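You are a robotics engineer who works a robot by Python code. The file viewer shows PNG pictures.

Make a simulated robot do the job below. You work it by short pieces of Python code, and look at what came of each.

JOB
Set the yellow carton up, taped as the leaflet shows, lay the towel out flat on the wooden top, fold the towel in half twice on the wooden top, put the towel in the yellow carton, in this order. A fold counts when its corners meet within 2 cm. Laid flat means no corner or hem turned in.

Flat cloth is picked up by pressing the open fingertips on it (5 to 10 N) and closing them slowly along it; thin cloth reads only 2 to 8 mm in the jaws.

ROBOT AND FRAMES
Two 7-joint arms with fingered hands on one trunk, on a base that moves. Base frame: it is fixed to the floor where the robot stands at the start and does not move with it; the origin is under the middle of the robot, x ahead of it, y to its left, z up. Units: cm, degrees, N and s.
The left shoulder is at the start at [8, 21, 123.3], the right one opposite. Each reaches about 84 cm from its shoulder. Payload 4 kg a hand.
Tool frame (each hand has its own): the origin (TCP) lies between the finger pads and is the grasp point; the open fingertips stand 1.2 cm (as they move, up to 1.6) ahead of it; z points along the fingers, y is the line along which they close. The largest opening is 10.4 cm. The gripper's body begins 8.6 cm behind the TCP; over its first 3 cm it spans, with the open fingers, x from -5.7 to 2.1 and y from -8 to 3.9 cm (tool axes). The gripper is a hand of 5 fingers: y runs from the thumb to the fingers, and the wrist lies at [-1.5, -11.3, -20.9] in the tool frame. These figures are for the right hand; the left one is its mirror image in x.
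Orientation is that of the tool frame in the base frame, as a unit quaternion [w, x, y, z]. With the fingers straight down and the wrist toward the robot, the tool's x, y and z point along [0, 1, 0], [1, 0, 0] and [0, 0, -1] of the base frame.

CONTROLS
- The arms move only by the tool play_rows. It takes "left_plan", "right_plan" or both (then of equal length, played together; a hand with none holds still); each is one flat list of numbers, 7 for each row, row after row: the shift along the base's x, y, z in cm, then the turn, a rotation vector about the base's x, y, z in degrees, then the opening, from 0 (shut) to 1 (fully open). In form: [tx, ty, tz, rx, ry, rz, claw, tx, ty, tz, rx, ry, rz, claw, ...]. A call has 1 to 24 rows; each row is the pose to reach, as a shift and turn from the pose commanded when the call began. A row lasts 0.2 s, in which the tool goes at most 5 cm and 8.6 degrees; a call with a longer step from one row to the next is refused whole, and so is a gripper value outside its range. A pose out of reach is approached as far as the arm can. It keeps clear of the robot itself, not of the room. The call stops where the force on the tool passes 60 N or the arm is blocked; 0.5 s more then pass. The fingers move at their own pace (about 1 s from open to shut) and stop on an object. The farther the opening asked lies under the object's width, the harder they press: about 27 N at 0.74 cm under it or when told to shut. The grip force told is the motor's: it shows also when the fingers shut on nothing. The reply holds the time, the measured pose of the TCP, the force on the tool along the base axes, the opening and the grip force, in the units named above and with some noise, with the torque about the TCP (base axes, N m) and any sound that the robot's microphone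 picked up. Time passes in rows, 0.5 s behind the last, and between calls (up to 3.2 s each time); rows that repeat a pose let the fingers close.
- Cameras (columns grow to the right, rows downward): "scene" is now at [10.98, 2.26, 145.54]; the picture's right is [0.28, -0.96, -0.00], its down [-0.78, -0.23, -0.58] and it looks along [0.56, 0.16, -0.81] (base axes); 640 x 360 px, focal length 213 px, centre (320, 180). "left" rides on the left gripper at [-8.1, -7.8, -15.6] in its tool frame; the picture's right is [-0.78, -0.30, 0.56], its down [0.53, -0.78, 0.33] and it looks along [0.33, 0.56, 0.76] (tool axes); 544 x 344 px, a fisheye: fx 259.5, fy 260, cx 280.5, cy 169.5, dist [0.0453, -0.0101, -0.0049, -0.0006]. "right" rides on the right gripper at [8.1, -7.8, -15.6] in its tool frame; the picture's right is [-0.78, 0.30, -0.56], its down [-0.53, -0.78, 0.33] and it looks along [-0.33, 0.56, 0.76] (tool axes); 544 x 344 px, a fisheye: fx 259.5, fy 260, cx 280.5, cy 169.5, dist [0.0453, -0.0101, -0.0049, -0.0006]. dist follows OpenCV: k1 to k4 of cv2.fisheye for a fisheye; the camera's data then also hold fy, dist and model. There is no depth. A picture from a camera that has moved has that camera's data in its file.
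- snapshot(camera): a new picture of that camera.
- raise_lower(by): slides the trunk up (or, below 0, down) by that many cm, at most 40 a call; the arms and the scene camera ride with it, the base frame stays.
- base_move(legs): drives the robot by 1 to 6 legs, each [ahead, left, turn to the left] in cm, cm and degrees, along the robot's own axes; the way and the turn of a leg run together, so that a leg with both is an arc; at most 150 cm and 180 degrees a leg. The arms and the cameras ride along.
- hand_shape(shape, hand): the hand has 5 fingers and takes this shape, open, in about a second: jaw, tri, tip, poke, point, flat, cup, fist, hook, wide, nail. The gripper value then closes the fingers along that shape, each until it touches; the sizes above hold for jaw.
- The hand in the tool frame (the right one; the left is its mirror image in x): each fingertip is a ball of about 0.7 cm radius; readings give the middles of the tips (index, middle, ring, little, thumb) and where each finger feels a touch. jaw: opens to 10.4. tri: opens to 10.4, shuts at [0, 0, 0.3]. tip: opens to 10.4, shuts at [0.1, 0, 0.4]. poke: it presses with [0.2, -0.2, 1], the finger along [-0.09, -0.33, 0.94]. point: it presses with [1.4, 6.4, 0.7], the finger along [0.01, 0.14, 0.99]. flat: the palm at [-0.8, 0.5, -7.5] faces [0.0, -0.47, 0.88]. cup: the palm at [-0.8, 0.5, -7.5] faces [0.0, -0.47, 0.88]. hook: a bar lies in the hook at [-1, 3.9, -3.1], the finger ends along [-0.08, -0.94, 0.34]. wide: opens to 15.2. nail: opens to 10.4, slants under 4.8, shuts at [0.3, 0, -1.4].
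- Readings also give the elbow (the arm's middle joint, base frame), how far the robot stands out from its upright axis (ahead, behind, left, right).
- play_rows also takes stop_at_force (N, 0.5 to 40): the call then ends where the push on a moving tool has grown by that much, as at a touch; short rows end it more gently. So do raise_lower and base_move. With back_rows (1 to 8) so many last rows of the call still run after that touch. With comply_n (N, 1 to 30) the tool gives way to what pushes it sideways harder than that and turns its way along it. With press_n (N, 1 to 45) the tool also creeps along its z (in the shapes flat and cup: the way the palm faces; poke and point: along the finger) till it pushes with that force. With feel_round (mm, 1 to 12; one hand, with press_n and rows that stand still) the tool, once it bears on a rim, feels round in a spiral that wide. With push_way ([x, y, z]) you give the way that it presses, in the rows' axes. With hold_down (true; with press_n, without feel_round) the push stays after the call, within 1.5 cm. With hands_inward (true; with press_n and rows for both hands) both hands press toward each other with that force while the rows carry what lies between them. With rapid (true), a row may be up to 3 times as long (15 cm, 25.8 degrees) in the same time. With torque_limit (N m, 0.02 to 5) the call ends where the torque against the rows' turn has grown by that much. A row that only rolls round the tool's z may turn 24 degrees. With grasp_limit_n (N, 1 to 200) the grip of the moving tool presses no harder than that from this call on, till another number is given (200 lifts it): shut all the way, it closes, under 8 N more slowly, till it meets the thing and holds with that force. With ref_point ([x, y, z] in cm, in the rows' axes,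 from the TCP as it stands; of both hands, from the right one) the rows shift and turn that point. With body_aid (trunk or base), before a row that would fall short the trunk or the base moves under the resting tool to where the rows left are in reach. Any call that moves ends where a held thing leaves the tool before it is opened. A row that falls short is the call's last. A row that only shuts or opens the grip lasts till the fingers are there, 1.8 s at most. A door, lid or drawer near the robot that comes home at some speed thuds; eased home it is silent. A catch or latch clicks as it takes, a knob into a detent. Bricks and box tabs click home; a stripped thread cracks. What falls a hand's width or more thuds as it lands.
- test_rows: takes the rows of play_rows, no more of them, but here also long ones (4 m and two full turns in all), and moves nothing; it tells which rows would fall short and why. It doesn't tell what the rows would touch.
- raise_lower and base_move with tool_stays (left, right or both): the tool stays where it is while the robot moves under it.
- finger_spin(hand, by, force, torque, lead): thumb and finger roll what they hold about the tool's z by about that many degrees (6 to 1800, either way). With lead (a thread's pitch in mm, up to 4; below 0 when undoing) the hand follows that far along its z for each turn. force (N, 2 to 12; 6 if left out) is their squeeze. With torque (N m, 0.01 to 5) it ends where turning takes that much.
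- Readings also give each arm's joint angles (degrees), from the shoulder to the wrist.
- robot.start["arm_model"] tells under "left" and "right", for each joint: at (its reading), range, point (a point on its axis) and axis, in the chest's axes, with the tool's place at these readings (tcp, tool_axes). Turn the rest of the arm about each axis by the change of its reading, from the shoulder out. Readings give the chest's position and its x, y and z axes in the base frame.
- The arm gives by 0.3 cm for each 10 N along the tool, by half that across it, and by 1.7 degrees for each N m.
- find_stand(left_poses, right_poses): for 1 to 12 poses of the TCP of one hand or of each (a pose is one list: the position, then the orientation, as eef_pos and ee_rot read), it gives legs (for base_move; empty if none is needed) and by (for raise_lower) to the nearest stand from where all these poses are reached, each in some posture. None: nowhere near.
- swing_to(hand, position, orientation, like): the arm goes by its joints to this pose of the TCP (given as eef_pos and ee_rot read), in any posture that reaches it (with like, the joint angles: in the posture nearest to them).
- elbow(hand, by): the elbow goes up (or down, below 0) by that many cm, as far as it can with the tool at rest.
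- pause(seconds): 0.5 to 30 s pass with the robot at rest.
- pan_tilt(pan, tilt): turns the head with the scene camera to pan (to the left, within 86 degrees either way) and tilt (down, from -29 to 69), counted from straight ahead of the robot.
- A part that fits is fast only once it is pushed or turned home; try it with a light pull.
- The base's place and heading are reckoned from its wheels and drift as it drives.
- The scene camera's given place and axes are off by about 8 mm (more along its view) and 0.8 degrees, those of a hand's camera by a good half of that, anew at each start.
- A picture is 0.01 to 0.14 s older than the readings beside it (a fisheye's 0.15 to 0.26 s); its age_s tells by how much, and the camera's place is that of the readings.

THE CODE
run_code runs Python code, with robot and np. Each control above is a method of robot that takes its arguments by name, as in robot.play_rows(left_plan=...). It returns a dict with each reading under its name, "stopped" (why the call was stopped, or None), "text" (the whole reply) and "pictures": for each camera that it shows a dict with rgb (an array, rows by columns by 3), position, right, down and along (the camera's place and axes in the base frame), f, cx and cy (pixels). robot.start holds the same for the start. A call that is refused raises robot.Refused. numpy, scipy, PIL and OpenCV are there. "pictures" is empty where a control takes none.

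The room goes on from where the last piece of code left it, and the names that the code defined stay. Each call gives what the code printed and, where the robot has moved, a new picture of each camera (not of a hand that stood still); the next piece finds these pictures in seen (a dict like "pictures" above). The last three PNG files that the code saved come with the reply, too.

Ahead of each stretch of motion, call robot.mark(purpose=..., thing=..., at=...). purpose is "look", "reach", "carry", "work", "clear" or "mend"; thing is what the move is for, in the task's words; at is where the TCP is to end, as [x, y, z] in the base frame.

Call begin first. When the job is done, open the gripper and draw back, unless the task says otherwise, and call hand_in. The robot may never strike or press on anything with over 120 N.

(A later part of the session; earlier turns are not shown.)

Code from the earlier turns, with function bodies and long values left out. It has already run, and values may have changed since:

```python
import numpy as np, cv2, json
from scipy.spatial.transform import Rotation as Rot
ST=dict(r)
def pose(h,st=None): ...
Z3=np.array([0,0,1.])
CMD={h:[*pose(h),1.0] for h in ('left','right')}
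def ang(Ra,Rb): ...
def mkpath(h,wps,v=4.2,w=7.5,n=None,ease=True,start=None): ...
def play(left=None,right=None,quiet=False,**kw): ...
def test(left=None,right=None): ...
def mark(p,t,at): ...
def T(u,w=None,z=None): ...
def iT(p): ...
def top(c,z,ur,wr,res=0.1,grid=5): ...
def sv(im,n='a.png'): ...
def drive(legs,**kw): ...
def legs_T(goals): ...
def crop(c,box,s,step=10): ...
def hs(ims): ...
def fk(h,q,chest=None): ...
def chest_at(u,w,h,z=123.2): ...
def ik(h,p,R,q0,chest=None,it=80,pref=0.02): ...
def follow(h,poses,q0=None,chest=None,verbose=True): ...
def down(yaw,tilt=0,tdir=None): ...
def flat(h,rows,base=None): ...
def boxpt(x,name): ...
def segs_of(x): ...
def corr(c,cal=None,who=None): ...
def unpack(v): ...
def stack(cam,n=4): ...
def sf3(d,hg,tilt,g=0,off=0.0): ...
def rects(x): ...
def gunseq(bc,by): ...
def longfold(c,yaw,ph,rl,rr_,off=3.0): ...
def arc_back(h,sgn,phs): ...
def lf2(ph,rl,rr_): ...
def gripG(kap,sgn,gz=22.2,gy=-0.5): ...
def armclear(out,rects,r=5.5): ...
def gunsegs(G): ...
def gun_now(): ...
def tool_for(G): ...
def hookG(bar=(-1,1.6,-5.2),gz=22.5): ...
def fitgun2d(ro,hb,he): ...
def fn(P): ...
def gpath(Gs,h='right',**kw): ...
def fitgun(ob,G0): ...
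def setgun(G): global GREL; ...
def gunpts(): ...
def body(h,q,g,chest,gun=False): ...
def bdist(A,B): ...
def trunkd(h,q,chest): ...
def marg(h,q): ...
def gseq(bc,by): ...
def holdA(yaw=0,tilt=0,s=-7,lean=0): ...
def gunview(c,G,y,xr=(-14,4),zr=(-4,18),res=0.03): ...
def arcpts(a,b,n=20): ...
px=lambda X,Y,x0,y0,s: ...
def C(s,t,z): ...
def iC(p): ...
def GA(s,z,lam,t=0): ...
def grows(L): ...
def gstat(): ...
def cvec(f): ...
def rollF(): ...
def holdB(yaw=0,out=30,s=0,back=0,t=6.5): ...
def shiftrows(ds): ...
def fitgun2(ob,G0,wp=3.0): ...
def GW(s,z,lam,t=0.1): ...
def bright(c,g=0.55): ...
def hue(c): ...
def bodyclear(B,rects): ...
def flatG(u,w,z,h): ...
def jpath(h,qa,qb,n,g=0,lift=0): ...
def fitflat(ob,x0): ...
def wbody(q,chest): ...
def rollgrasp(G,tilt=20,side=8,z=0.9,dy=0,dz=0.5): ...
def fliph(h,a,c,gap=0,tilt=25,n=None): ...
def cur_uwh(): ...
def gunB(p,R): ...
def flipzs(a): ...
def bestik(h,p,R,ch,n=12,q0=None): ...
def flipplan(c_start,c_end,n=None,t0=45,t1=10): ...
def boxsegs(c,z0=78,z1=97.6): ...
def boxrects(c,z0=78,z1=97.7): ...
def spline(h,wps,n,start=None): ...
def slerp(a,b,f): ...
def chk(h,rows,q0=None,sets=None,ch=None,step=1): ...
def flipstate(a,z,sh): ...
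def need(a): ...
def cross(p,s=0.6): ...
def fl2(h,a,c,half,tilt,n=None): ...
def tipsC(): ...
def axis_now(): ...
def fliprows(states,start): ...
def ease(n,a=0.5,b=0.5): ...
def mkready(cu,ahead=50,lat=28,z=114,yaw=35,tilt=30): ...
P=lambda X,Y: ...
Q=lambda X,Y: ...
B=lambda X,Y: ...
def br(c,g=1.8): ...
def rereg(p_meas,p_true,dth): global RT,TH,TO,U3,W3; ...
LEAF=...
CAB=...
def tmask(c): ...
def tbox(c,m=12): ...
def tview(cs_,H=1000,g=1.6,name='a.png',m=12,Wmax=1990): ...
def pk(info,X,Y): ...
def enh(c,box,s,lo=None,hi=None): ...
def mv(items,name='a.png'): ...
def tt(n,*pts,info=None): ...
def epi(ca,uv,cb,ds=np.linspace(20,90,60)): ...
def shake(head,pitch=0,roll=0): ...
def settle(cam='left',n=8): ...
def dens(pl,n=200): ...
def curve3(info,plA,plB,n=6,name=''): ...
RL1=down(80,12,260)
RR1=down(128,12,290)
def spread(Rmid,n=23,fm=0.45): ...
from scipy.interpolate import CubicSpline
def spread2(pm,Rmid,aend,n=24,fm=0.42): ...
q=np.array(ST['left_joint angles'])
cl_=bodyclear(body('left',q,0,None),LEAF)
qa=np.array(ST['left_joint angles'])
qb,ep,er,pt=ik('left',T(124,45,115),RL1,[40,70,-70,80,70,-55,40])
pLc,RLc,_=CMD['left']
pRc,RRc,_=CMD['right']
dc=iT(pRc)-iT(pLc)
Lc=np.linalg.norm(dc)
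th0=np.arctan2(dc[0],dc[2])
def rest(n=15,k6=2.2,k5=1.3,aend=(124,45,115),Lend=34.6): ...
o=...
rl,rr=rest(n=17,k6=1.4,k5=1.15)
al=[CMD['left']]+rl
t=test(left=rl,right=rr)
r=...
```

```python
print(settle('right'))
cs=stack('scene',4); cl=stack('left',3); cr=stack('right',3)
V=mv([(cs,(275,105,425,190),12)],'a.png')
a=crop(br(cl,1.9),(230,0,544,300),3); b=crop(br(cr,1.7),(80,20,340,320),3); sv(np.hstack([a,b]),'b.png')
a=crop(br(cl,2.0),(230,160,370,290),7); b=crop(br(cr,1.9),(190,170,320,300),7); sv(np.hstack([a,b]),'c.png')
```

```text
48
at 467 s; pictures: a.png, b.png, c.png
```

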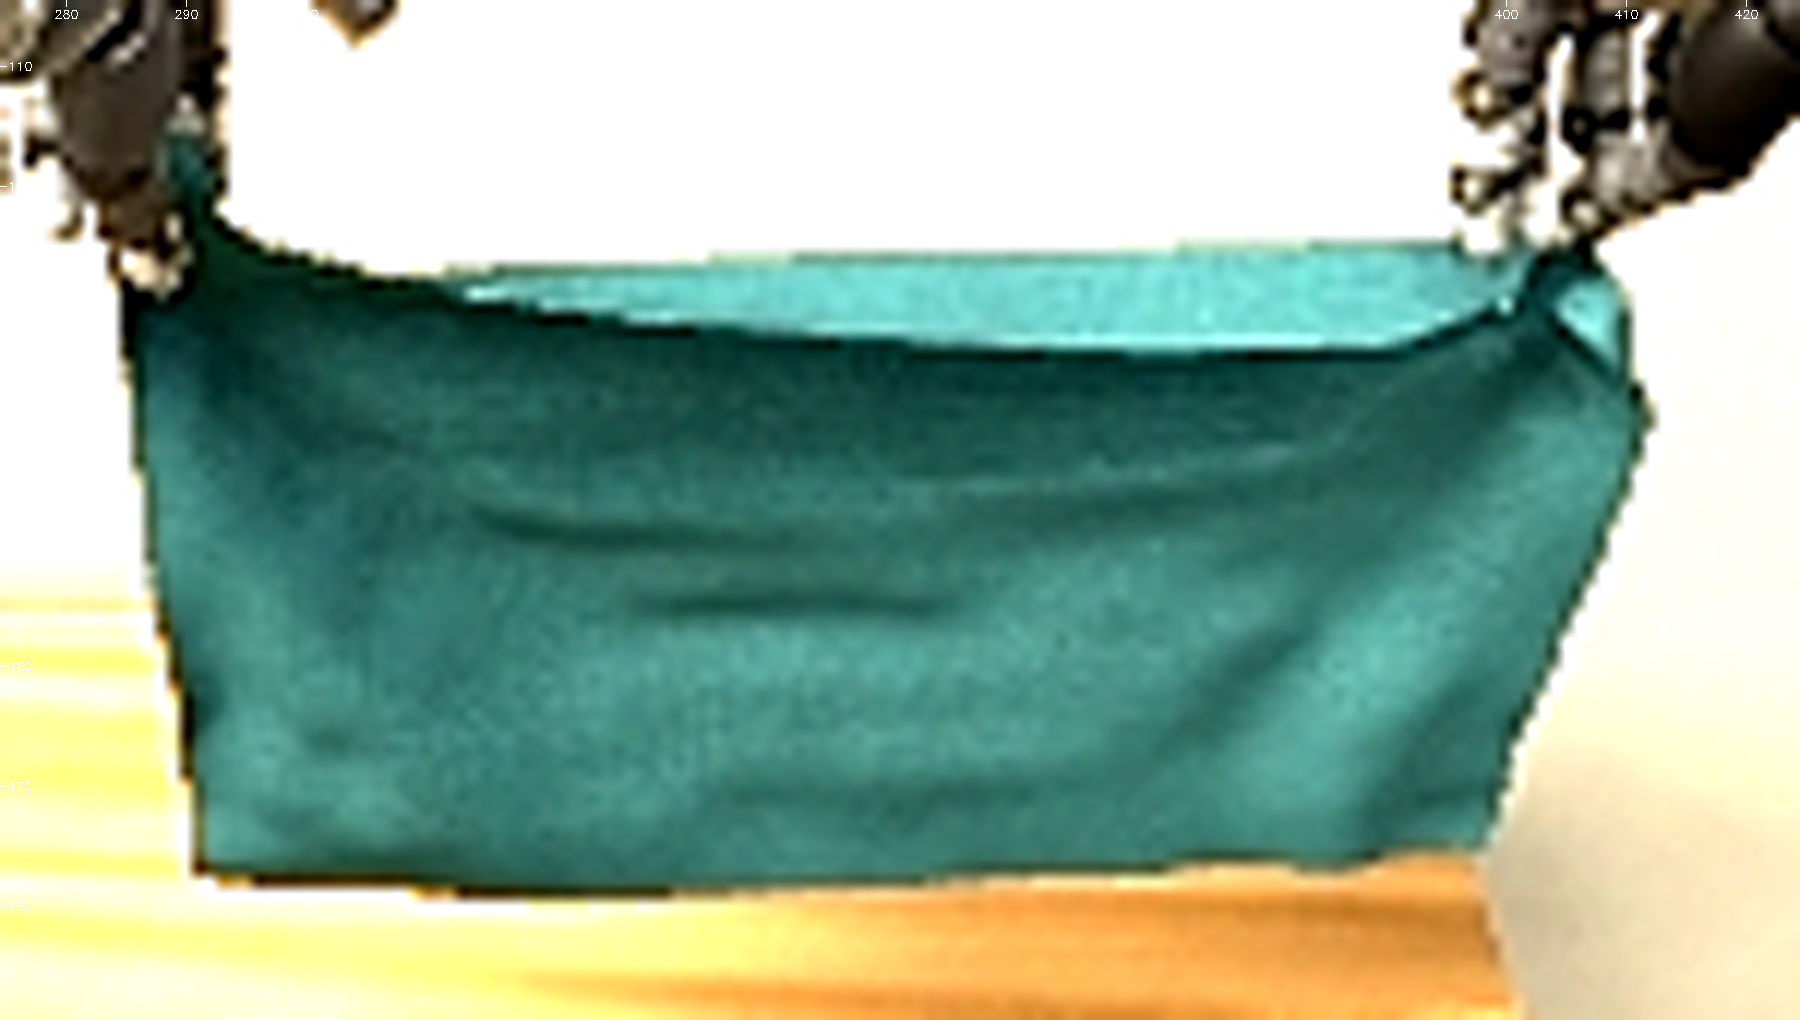

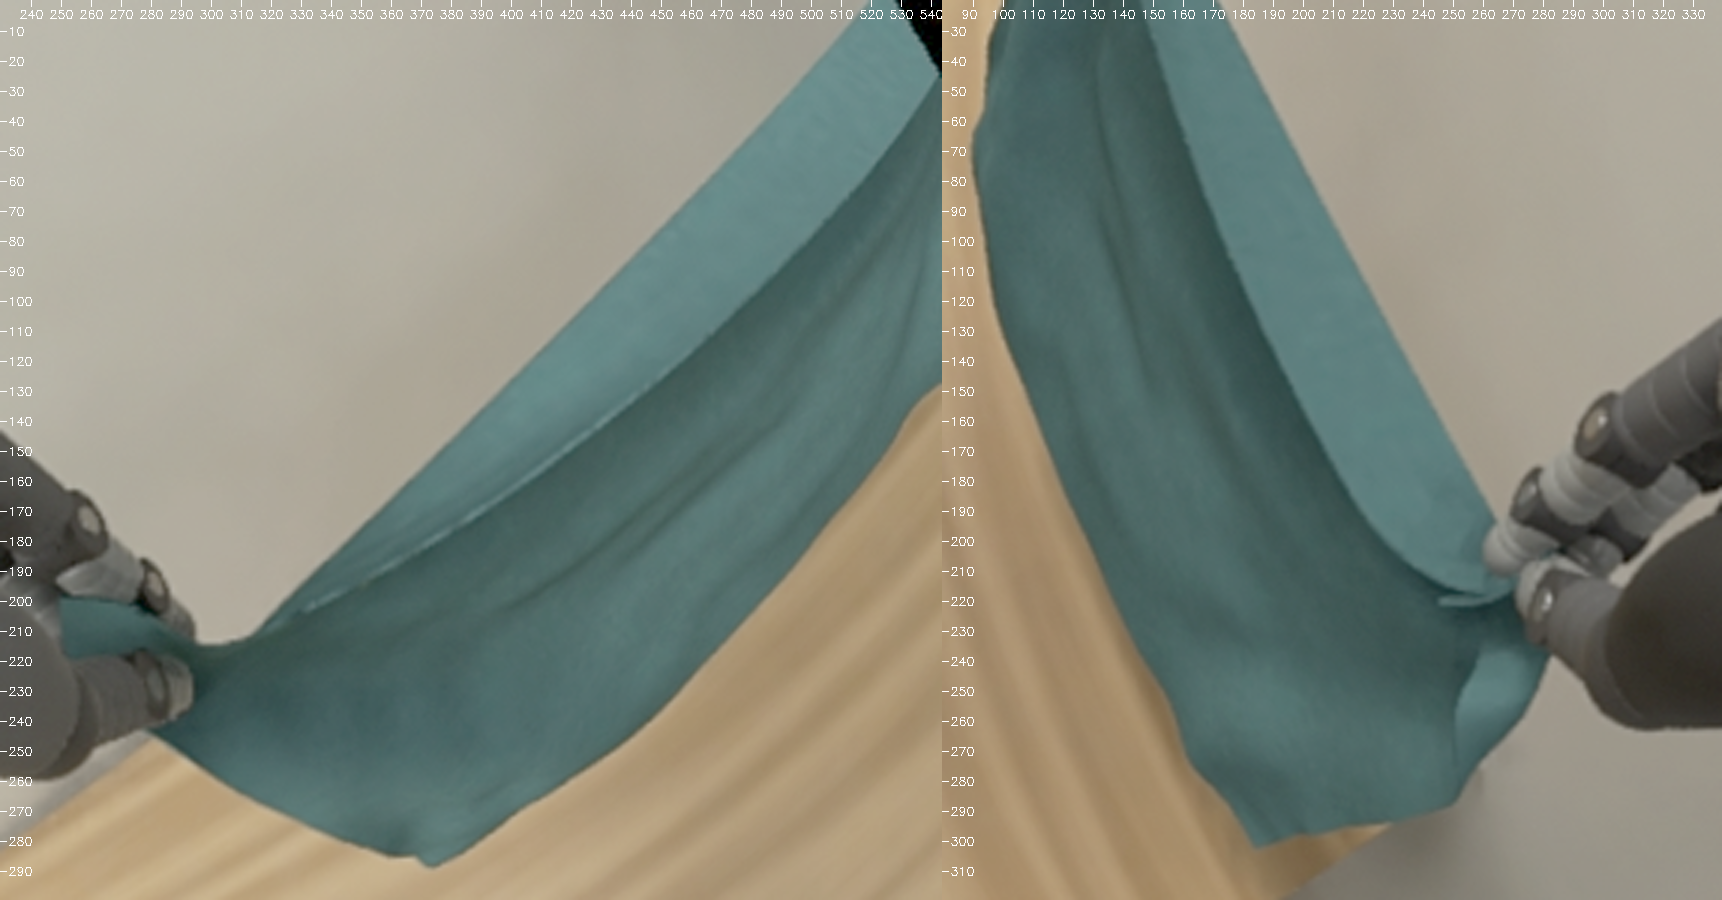

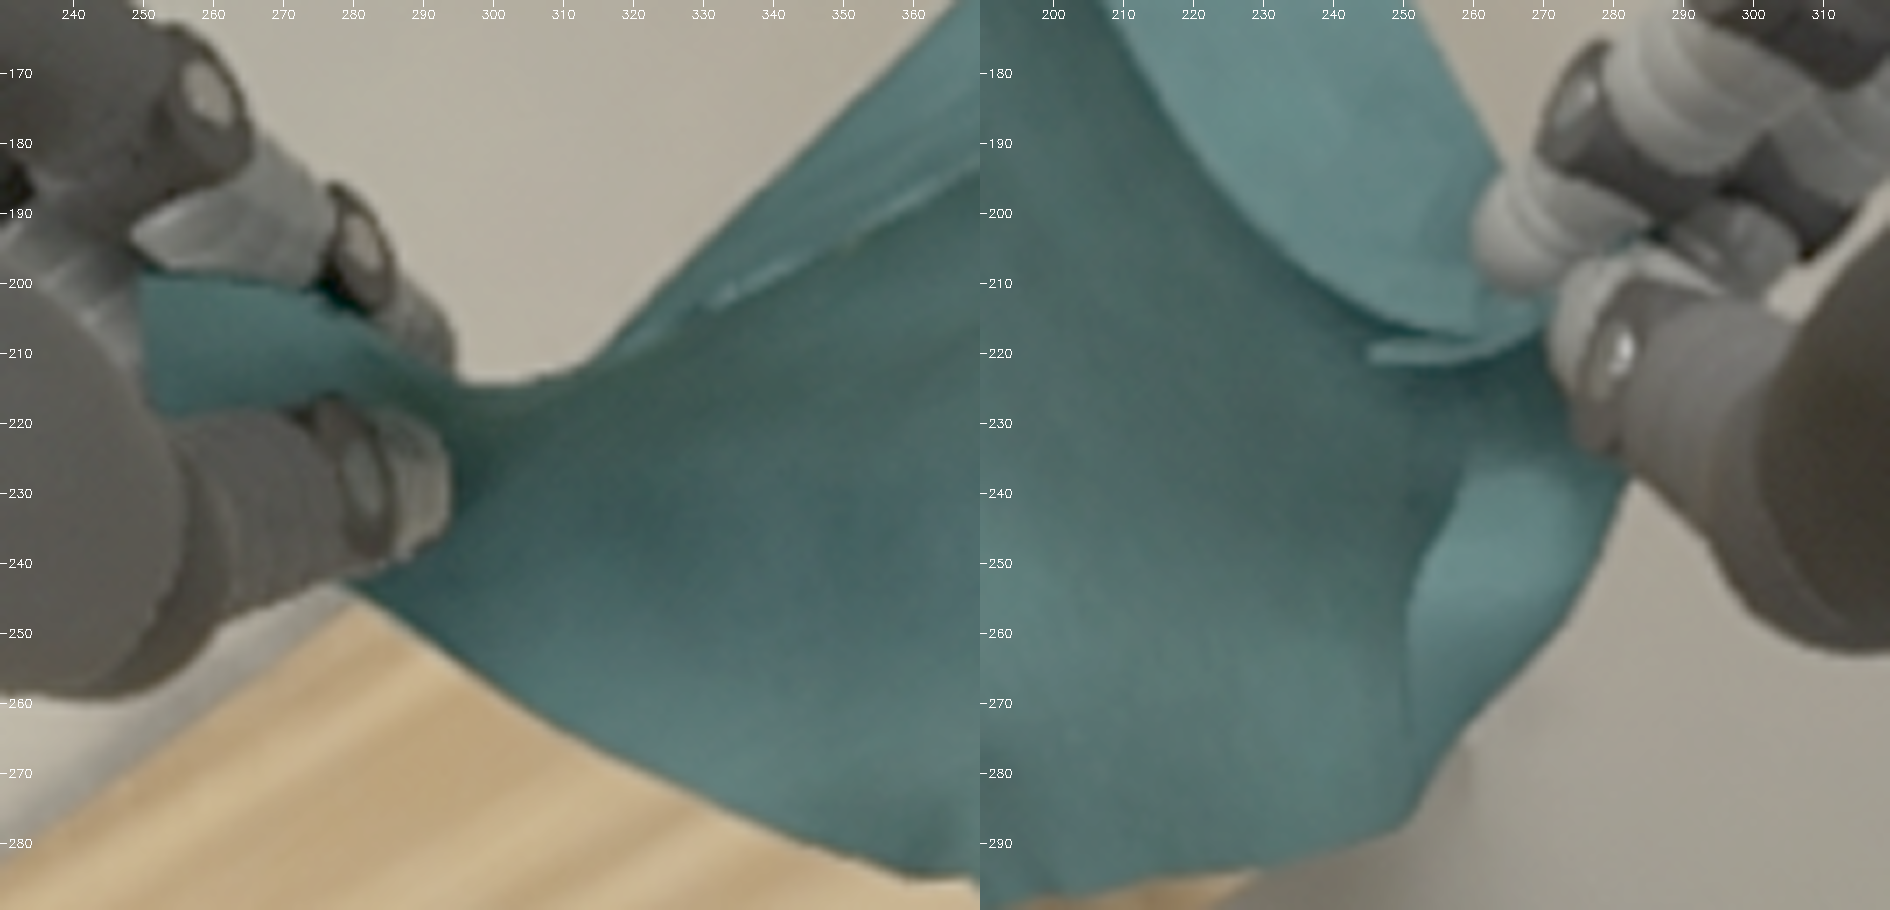

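```python
pr=iT(pose('right')[0])
BL_=tt('bottom left',pk(V,195,878),(cl,373.5,288)); BR_=tt('bottom right',pk(V,1490,850),(cr,185.5,301.5)); tt('tail tip',pk(V,1500,310),(cr,245,220))
print(np.linalg.norm(BL_-BR_))
aL=iT(CMD['left'][0]); aR=iT(CMD['right'][0]); print(aL,aR)
wps=[(45,115),(44.5,108),(41.5,102),(31,91.5),(20,85),(15.5,83)]
RL2=down(72,30,255); RR2=down(138,12,310)
def layrows(n=24):
    W=np.array(wps,float); s=np.r_[0,np.cumsum(np.linalg.norm(np.diff(W,axis=0),axis=1))]; cp=CubicSpline(s/s[-1],W,bc_type='natural'); F=ease(n,0.5,0.4); rl=[];rr=[]
    for f in F:
        w,z=cp(f); du=-1.5*f
        rl.append((T(aL[0]+du+0.25*min(1,f*4),w-0.5*f,z),slerp(CMD['left'][1],RL2,f),0)); rr.append((T(aR[0]+du-0.25*min(1,f*4),w+0.8*f,z),slerp(CMD['right'][1],RR2,f),0))
    return rl,rr
rl,rr=layrows()
o=chk('left',rl,sets={'leaf':LEAF},step=3); print(iT(o[-1][3][3])); o=chk('right',rr,sets={'cab':CAB},step=3); print(iT(o[-1][3][3]))
t=test(left=rl,right=rr)
```

```text
bottom left [122.2  44.5  90.7] [0.08, 0.08] d 43.8
bottom right [163.7  44.9  91.5] [0.02, 0.02] d 24.1
tail tip [157.6  43.4 113.6] [0.06, 0.06] d 2.3
41.52684661682257
[124.  45. 115.] [158.6  45.  115. ]
left ep 2.4 marg [23, 32, 42, 41, 35, 25, 10, 0] q [  88.   42. -147.  103.  -54.  -35.   92.]
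    leaf [23.1, 17.5, 11.5, 6.2, 4.4, 6.1, 8.7, 10.0]
[ 91.94 -13.78 108.18]
right ep 0.0 marg [49, 54, 57, 51, 42, 30, 12, 1] q [ 106.   42. -117.   96.   79.  -43.  -62.]
    cab [27.8, 24.5, 20.1, 15.3, 11.0, 8.7, 10.5, 8.5]
[174.67 -19.94 107.52]
every row is in reach
left fingertips at the last pose, as now bent (base frame): [[171.6, -7.2, 82.8], [169.8, -6.7, 82.7], [168.4, -6.2, 83.0], [166.8, -5.8, 84.2], [170.5, -7.8, 82.3]]
right fingertips at the last pose, as now bent (base frame): [[203.3, -12.7, 82.6], [204.6, -11.4, 82.6], [206.5, -11.4, 83.0], [207.8, -10.6, 84.3], [204.5, -12.7, 83.1]]
at 467 s; pictures: scene
```

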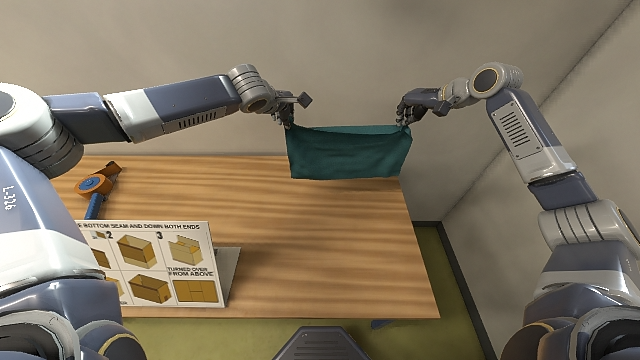

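```python
def nat(h,p,R,ch,q0=None):
    q,ep,er,pt=ik(h,p,R,q0 if q0 is not None else [45,55,-80,75,60,-50,10],ch,it=120); return q,ep,pt
KP={'near':((123,20,81),(157.5,21,81),down(85,30,265),down(138,10,310)),
    'far':((123,43,79.3),(158,43,79.3),down(110),down(70)),
    'far90':((123,43,79.3),(158,43,79.3),down(90),down(90)),
    'fold':((123,20,81),(158,20,81),down(90,50,270),down(90,50,270))}
for st in((134.5,-21,0),(141,-21,0),(141,-25,0)):
  for zc in(129.5,122):
    ch=chest_at(*st,z=zc); print(st,zc)
    for k,(a,b,Ra,Rb) in KP.items():
        ql,el,pl_=nat('left',T(*a),Ra,ch); qr,er_,pr_=nat('right',T(*b),Rb,ch)
        print('   ',k,'L ep %.1f m %.0f leaf %.1f'%(el,marg('left',ql),bodyclear(body('left',ql,0.4,ch),LEAF)),iT(pl_[3]).round(0),'R ep %.1f m %.0f cab %.1f'%(er_,marg('right',qr),bodyclear(body('right',qr,0.4,ch),CAB)),iT(pr_[3]).round(0))
```

```text
(134.5, -21, 0) 129.5
    near L ep 2.5 m 0 leaf 9.1 [ 99. -19. 104.] R ep 0.0 m 14 cab 8.1 [176. -16. 108.]
    far L ep 0.0 m 37 leaf 3.3 [109.   9. 110.] R ep 0.0 m 43 cab 23.0 [167.   5. 109.]
    far90 L ep 0.0 m 41 leaf 1.6 [106.   8. 110.] R ep 0.0 m 43 cab 21.9 [169.   5. 110.]
    fold L ep 1.6 m 0 leaf 8.5 [101.  -0. 106.] R ep 3.3 m 0 cab 8.4 [172. -20. 105.]
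(134.5, -21, 0) 122
    near L ep 1.8 m 0 leaf 10.0 [ 98. -19.  97.] R ep 0.0 m 13 cab 2.4 [178. -17. 102.]
    far L ep 0.0 m 51 leaf -0.1 [106.   9. 104.] R ep 0.0 m 57 cab 19.4 [170.   6. 104.]
    far90 L ep 0.0 m 56 leaf -1.7 [103.   8. 104.] R ep 0.0 m 57 cab 17.9 [172.   5. 104.]
    fold L ep 2.2 m 0 leaf 5.9 [ 98.   1. 101.] R ep 3.4 m 0 cab 3.1 [177. -21. 103.]
(141, -21, 0) 129.5
    near L ep 1.5 m 0 leaf 10.4 [102. -20. 107.] R ep 0.0 m 21 cab 6.7 [183. -13. 108.]
    far L ep 0.0 m 42 leaf 5.6 [111.   7. 109.] R ep 0.0 m 42 cab 22.7 [170.   7. 109.]
    far90 L ep 0.0 m 44 leaf 3.5 [109.   6. 110.] R ep 0.0 m 44 cab 21.3 [173.   6. 110.]
    fold L ep 4.8 m 0 leaf 10.8 [103.  -9. 105.] R ep 4.3 m 0 cab 7.4 [178.  -7. 105.]
(141, -21, 0) 122
    near L ep 0.5 m 0 leaf 11.3 [ 96. -15. 104.] R ep 0.0 m 20 cab 0.3 [184. -14. 102.]
    far L ep 0.0 m 54 leaf 2.3 [108.   7. 104.] R ep 0.0 m 54 cab 18.8 [173.   8. 104.]
    far90 L ep 0.0 m 58 leaf 0.8 [106.   6. 104.] R ep 0.0 m 58 cab 17.5 [176.   7. 104.]
    fold L ep 4.3 m 0 leaf 8.6 [101. -20. 100.] R ep 4.5 m 0 cab -1.4 [181. -20. 100.]
(141, -25, 0) 129.5
    near L ep 0.0 m 5 leaf 11.7 [100. -19. 107.] R ep 0.0 m 31 cab 5.7 [182. -14. 107.]
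    far L ep 0.0 m 25 leaf 8.7 [115.   6. 112.] R ep 0.0 m 24 cab 24.8 [167.   6. 112.]
    far90 L ep 0.0 m 27 leaf 5.7 [112.   5. 112.] R ep 0.0 m 27 cab 23.3 [169.   6. 112.]
    fold L ep 0.9 m 0 leaf 12.7 [104. -18. 104.] R ep 0.7 m 0 cab 3.9 [179. -16. 104.]
(141, -25, 0) 122
    near L ep 0.0 m 8 leaf 11.7 [ 98. -19. 102.] R ep 0.0 m 30 cab -0.2 [184. -14. 101.]
    far L ep 0.0 m 42 leaf 4.9 [111.   6. 106.] R ep 0.0 m 42 cab 19.4 [171.   6. 106.]
    far90 L ep 0.0 m 44 leaf 3.2 [108.   5. 106.] R ep 0.0 m 44 cab 18.0 [173.   6. 106.]
    fold L ep 1.4 m 0 leaf 12.4 [101. -19.  99.] R ep 1.3 m 0 cab -2.0 [182. -17.  99.]
at 467 s; pictures: none, as the robot has not moved
```

```python
mark('carry','towel',T(123.5,19,82))
drive(legs_T([(140.5,-23.5,0)]))
aL=iT(CMD['left'][0]); aR=iT(CMD['right'][0]); print(aL,aR,np.linalg.norm(aL-aR),cur_uwh())
RL2=down(62,26,242); RR2=down(138,10,310)
wps=[(aL[1],aL[2]),(45.5,108.5),(44.5,102),(35,91.5),(24.5,85),(19,83)]
def layrows(n=24,uend=123.0):
    W=np.array(wps,float); s=np.r_[0,np.cumsum(np.linalg.norm(np.diff(W,axis=0),axis=1))]; cp=CubicSpline(s/s[-1],W,bc_type='natural'); F=ease(n,0.5,0.4); rl=[];rr=[]
    for f in F:
        w,z=cp(f); k=min(1,f*3.2); k=k*k*(3-2*k); du=(uend-aL[0])*(0.75*k+0.25*f)
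        rl.append((T(aL[0]+du,w-0.4*f,z),slerp(CMD['left'][1],RL2,max(0,f-0.3)/0.7),0)); rr.append((T(aL[0]+du+34.6-0.4*k,w+(aR[1]-aL[1])*(1-k)+0.8*f,z),slerp(CMD['right'][1],RR2,f),0))
    return rl,rr
rl,rr=layrows()
o=chk('left',rl,sets={'leaf':LEAF},step=2); print(iT(o[-1][3][3])); o=chk('right',rr,sets={'cab':CAB},step=2); print(iT(o[-1][3][3]))
t=test(left=rl,right=rr)
```

```text
> stops so far: 2, the hardest at 90 N
None [180.1, -48.43, 78.2] [140.23 -23.27   0.  ]
[131.39  42.67 115.06] [165.75  42.16 114.96] 34.358704864997485 [140.23 -23.27  -0.2 ]
left ep 0.0 marg [24, 30, 36, 41, 47, 46, 44, 40, 35, 28, 18, 7] q [ 100.   43. -136.   94.   -9.   -2.   42.]
    leaf [24.4, 20.8, 17.1, 13.6, 9.9, 6.5, 4.6, 3.9, 4.6, 5.2, 5.6, 6.6]
[ 98.52 -20.75 108.94]
right ep 0.0 marg [48, 51, 54, 56, 59, 63, 62, 56, 50, 42, 30, 12] q [  95.   21. -100.   91.   56.  -54.  -56.]
    cab [25.3, 25.2, 24.8, 23.3, 20.5, 17.3, 13.9, 10.5, 7.4, 5.2, 4.9, 6.1]
[172.3  -18.47 101.56]
every row is in reach
left fingertips at the last pose, as now bent (base frame): [[172.2, -3.7, 82.7], [170.5, -2.9, 82.6], [169.1, -2.2, 82.9], [167.7, -1.3, 84.1], [170.9, -4.1, 82.3]]
right fingertips at the last pose, as now bent (base frame): [[203.9, -9.2, 82.7], [205.2, -7.8, 82.7], [207.1, -7.8, 83.1], [208.4, -7.0, 84.4], [205.1, -9.2, 83.2]]
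at 469 s; pictures: scene, right, left
```

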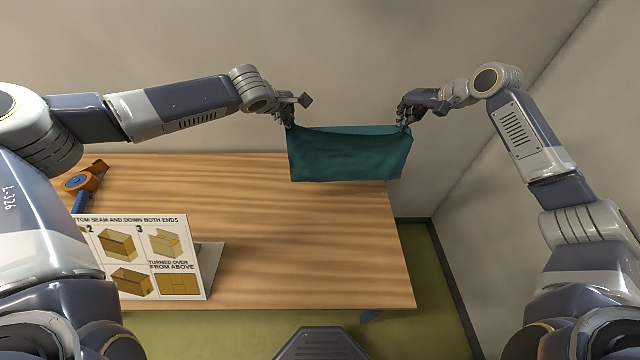

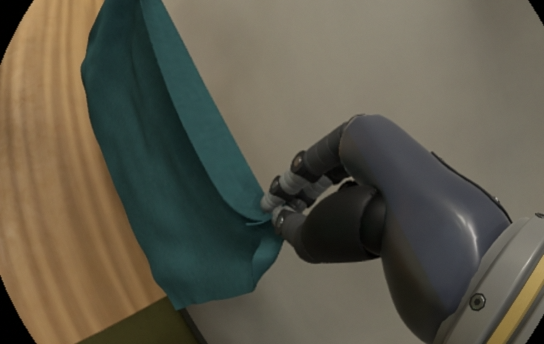

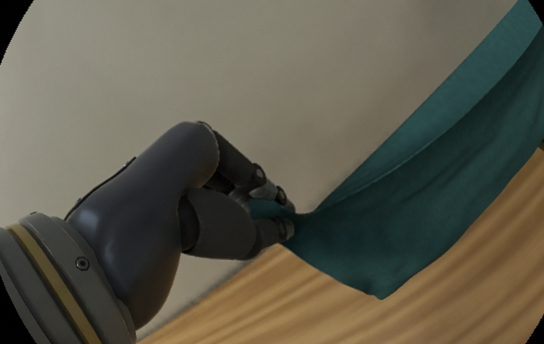

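```python
RL2=down(66,12,246)
rl,rr=layrows(uend=123.8)
rr=[(p-RT.apply([0.25*min(1,i/6),0,0]),R,g) for i,(p,R,g) in enumerate(rr)]
o=chk('left',rl,sets={'leaf':LEAF},step=2)
mark('carry','towel',rl[-1][0])
r=play(left=rl,right=rr); print(iT(r['left_elbow']),iT(r['right_elbow']))
cs=stack('scene',3); cl=stack('left',2); cr=stack('right',2)
sv(crop(br(cs,1.4),(235,170,410,295),10),'a.png')
a=crop(br(cl,1.8),(200,100,460,330),3.8); b=crop(br(cr,1.7),(110,100,370,330),3.8); sv(np.hstack([a,b]),'b.png')
```

```text
left ep 0.0 marg [24, 30, 36, 41, 47, 46, 44, 41, 37, 32, 25, 17] q [  84.   48. -130.  100.    4.  -25.   43.]
    leaf [24.4, 20.9, 17.2, 13.7, 10.7, 7.7, 5.6, 5.0, 5.4, 6.3, 7.7, 8.8]
  > left joints allow a turn about the tool's z of: [300.0, -130.0]
  > right joints allow a turn about the tool's z of: [20.0, -180.0]
  > stops so far: 2, the hardest at 90 N
left p [172.03  -3.89  82.95] err [-0.39  0.22 -0.05] rerr 0.1 F [0.4, -0.4, -0.5] w 0.0 gf 10.0 q [80.0, 54.4, -134.2, 100.9, -7.5, -24.6, 61.9]
right p [205.56  -9.62  83.08] err [-0.36  0.14  0.08] rerr 0.2 F [-1.5, -0.1, 0.6] w 0.0 gf 10.2 q [95.6, 27.4, -106.9, 92.1, 61.4, -49.0, -53.4]
[ 94.26 -12.7  113.03] [175.35 -18.42 103.06]
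at 475 s; pictures: scene, right, left, a.png, b.png
```

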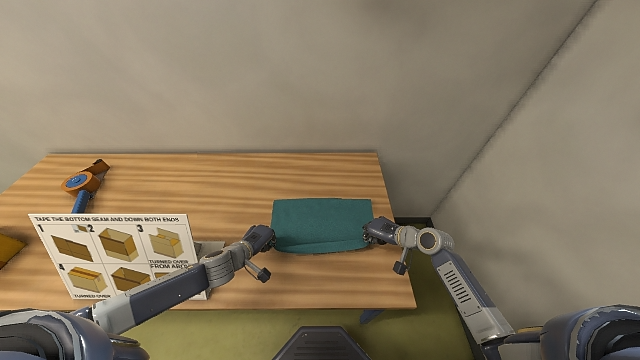

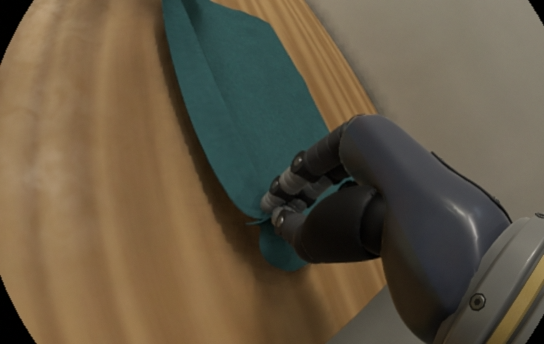

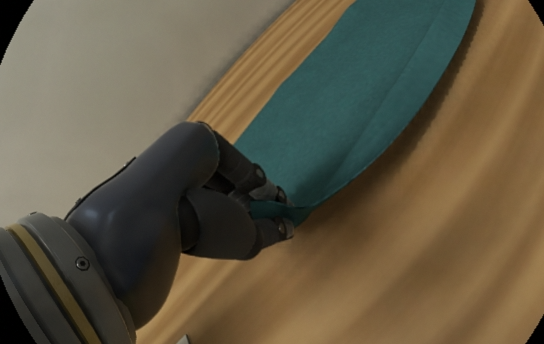

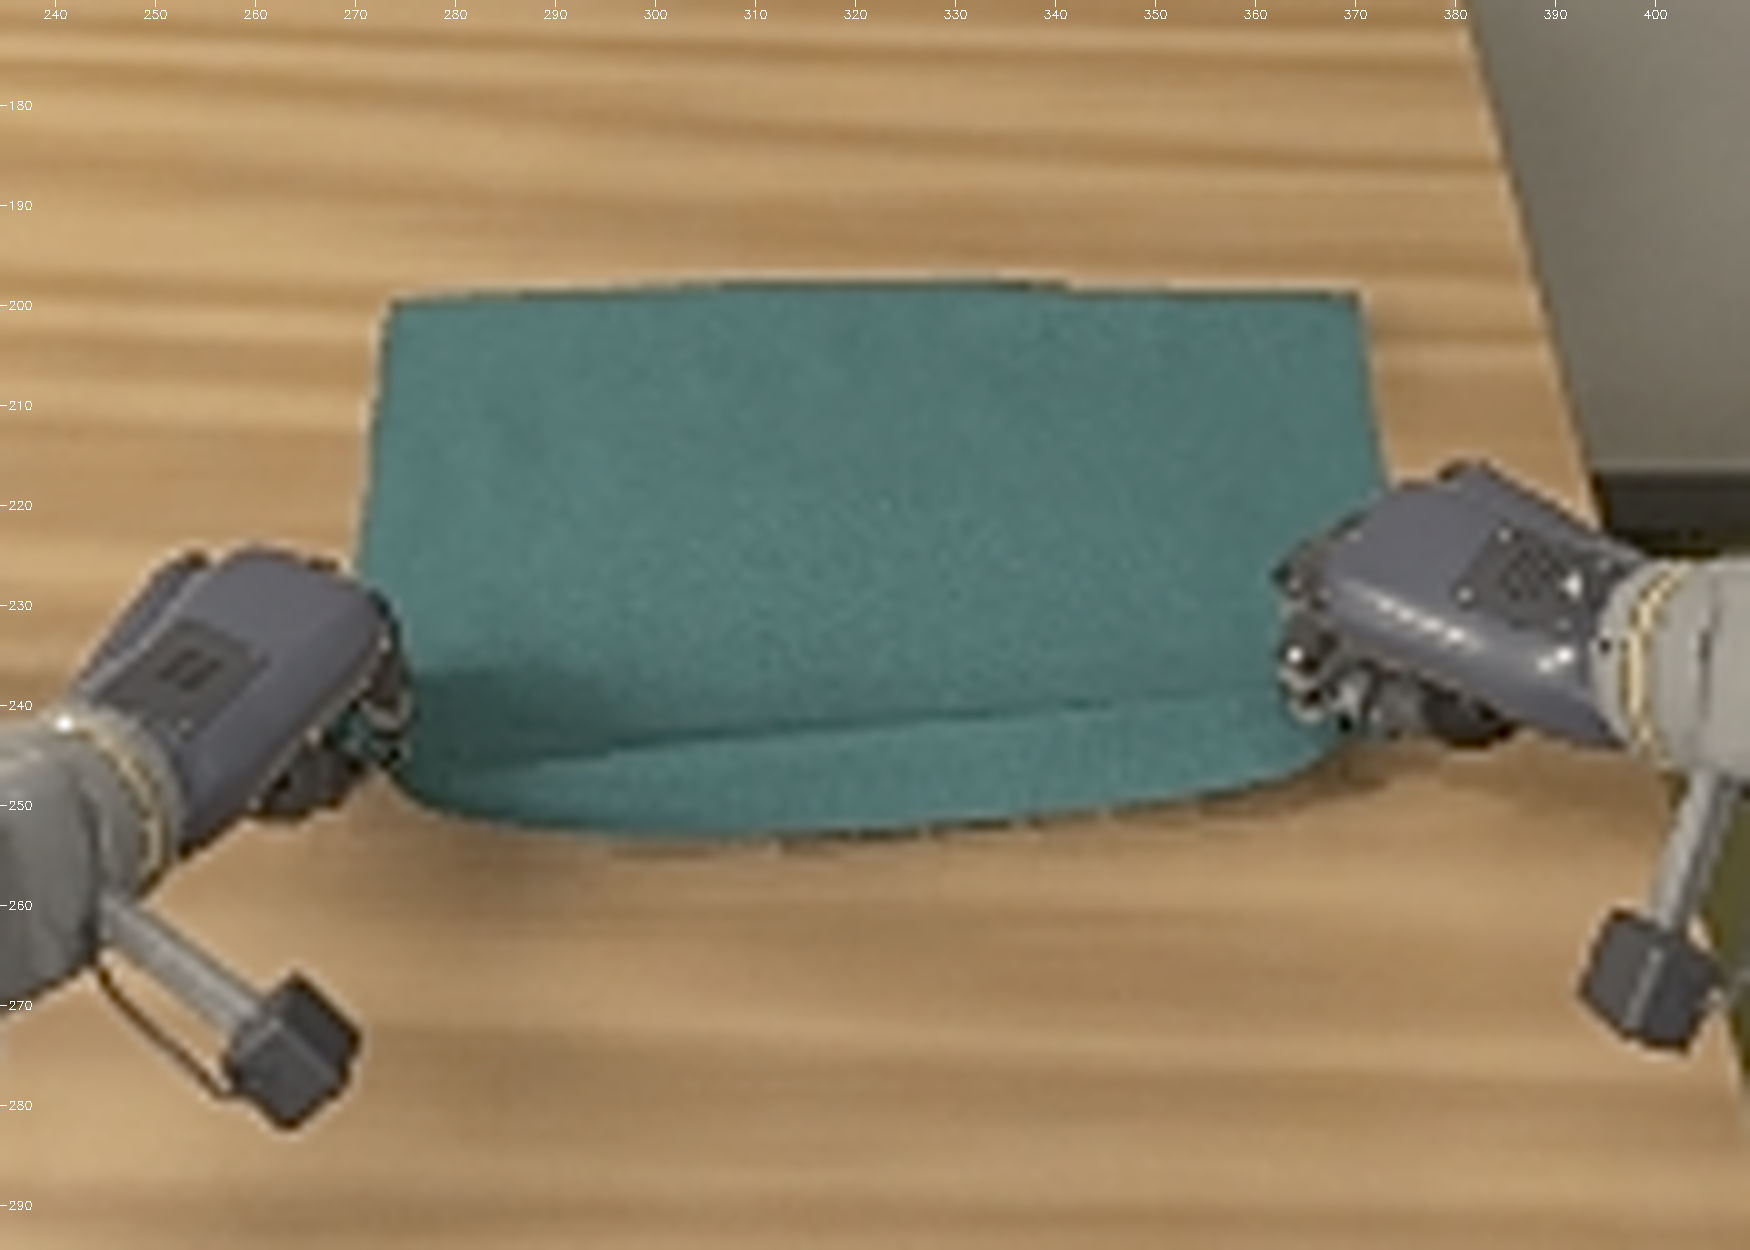

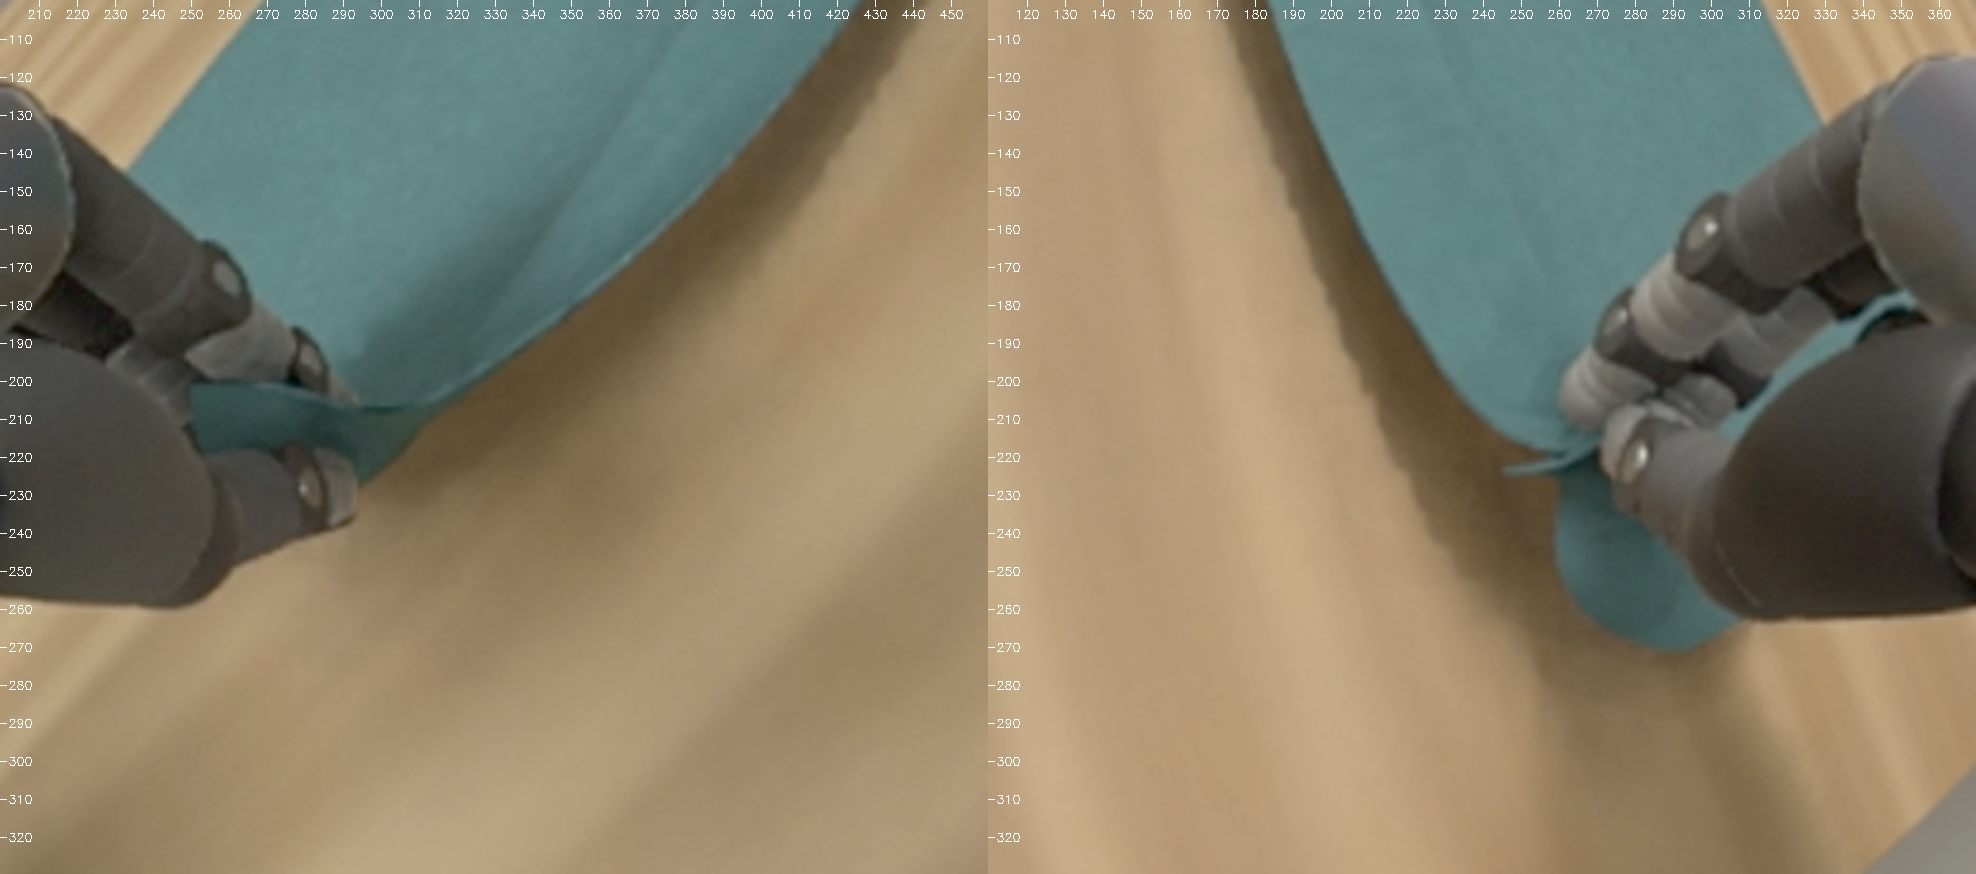

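```python
pL,RL,_=CMD['left']; pR,RR,_=CMD['right']
RR3=down(140,-5,320)
mark('carry','towel',pL-Z3*2.3)
dl=RT.apply([0.2,-0.9,-2.3]); dr=RT.apply([0,-0.5,-0.7])
rl=[(pL+dl*f,RL,0) for f in(0.3,0.7,1)]; rr=[(pR+dr*f,slerp(RR,RR3,f),0) for f in(0.3,0.7,1)]
r=play(left=rl,right=rr,quiet=True)
mark('clear','towel',pL+Z3*8)
pL,RL,_=CMD['left']; pR,RR,_=CMD['right']
rl=[(pL,RL,0.3),(pL+RT.apply([-0.4,-0.8,0.8]),RL,0.5)]+mkpath('left',[(pL+RT.apply([-1.5,-2.5,4]),RL,0.5),(pL+RT.apply([-2,-3,10]),RL,0.5)],start=(pL+RT.apply([-0.4,-0.8,0.8]),RL,0.5),n=4)
rr=[(pR,RR,0.5),(pR+Z3*1.0,RR,0.5)]+mkpath('right',[(pR+RT.apply([3,-2,8.5]),RR,0.5)],start=(pR+Z3*1.0,RR,0.5),n=4)
r=play(left=rl,right=rr)
cs=stack('scene',3); cl=stack('left',2); cr=stack('right',2)
sv(np.vstack([top(br(cs,1.4),78.2,(115,170),(8,50),0.045)]),'a.png')
a=crop(br(cl,1.8),(200,100,460,330),3.8); b=crop(br(cr,1.7),(110,100,370,330),3.8); sv(np.hstack([a,b]),'b.png')
```

```text
> left joints allow a turn about the tool's z of: [290.0, -140.0]
  > right joints allow a turn about the tool's z of: [130.0, -160.0]
  > stops so far: 2, the hardest at 90 N
  > left joints allow a turn about the tool's z of: [300.0, -150.0]
  > right joints allow a turn about the tool's z of: [140.0, -170.0]
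  > stops so far: 2, the hardest at 90 N
left p [169.34  -7.43  90.58] err [-0.54  0.14 -0.12] rerr 0.1 F [-0.3, 0.0, 0.7] w 5.03 gf 0.0 q [87.3, 67.7, -136.1, 118.9, -2.0, -28.7, 61.5]
right p [208.01 -12.66  90.91] err [-0.35  0.16  0.11] rerr 0.5 F [0.0, -0.2, -0.1] w 5.15 gf 0.0 q [81.7, 36.2, -91.8, 105.7, 53.2, -74.0, -32.0]
at 479 s; pictures: scene, right, left, a.png, b.png
```

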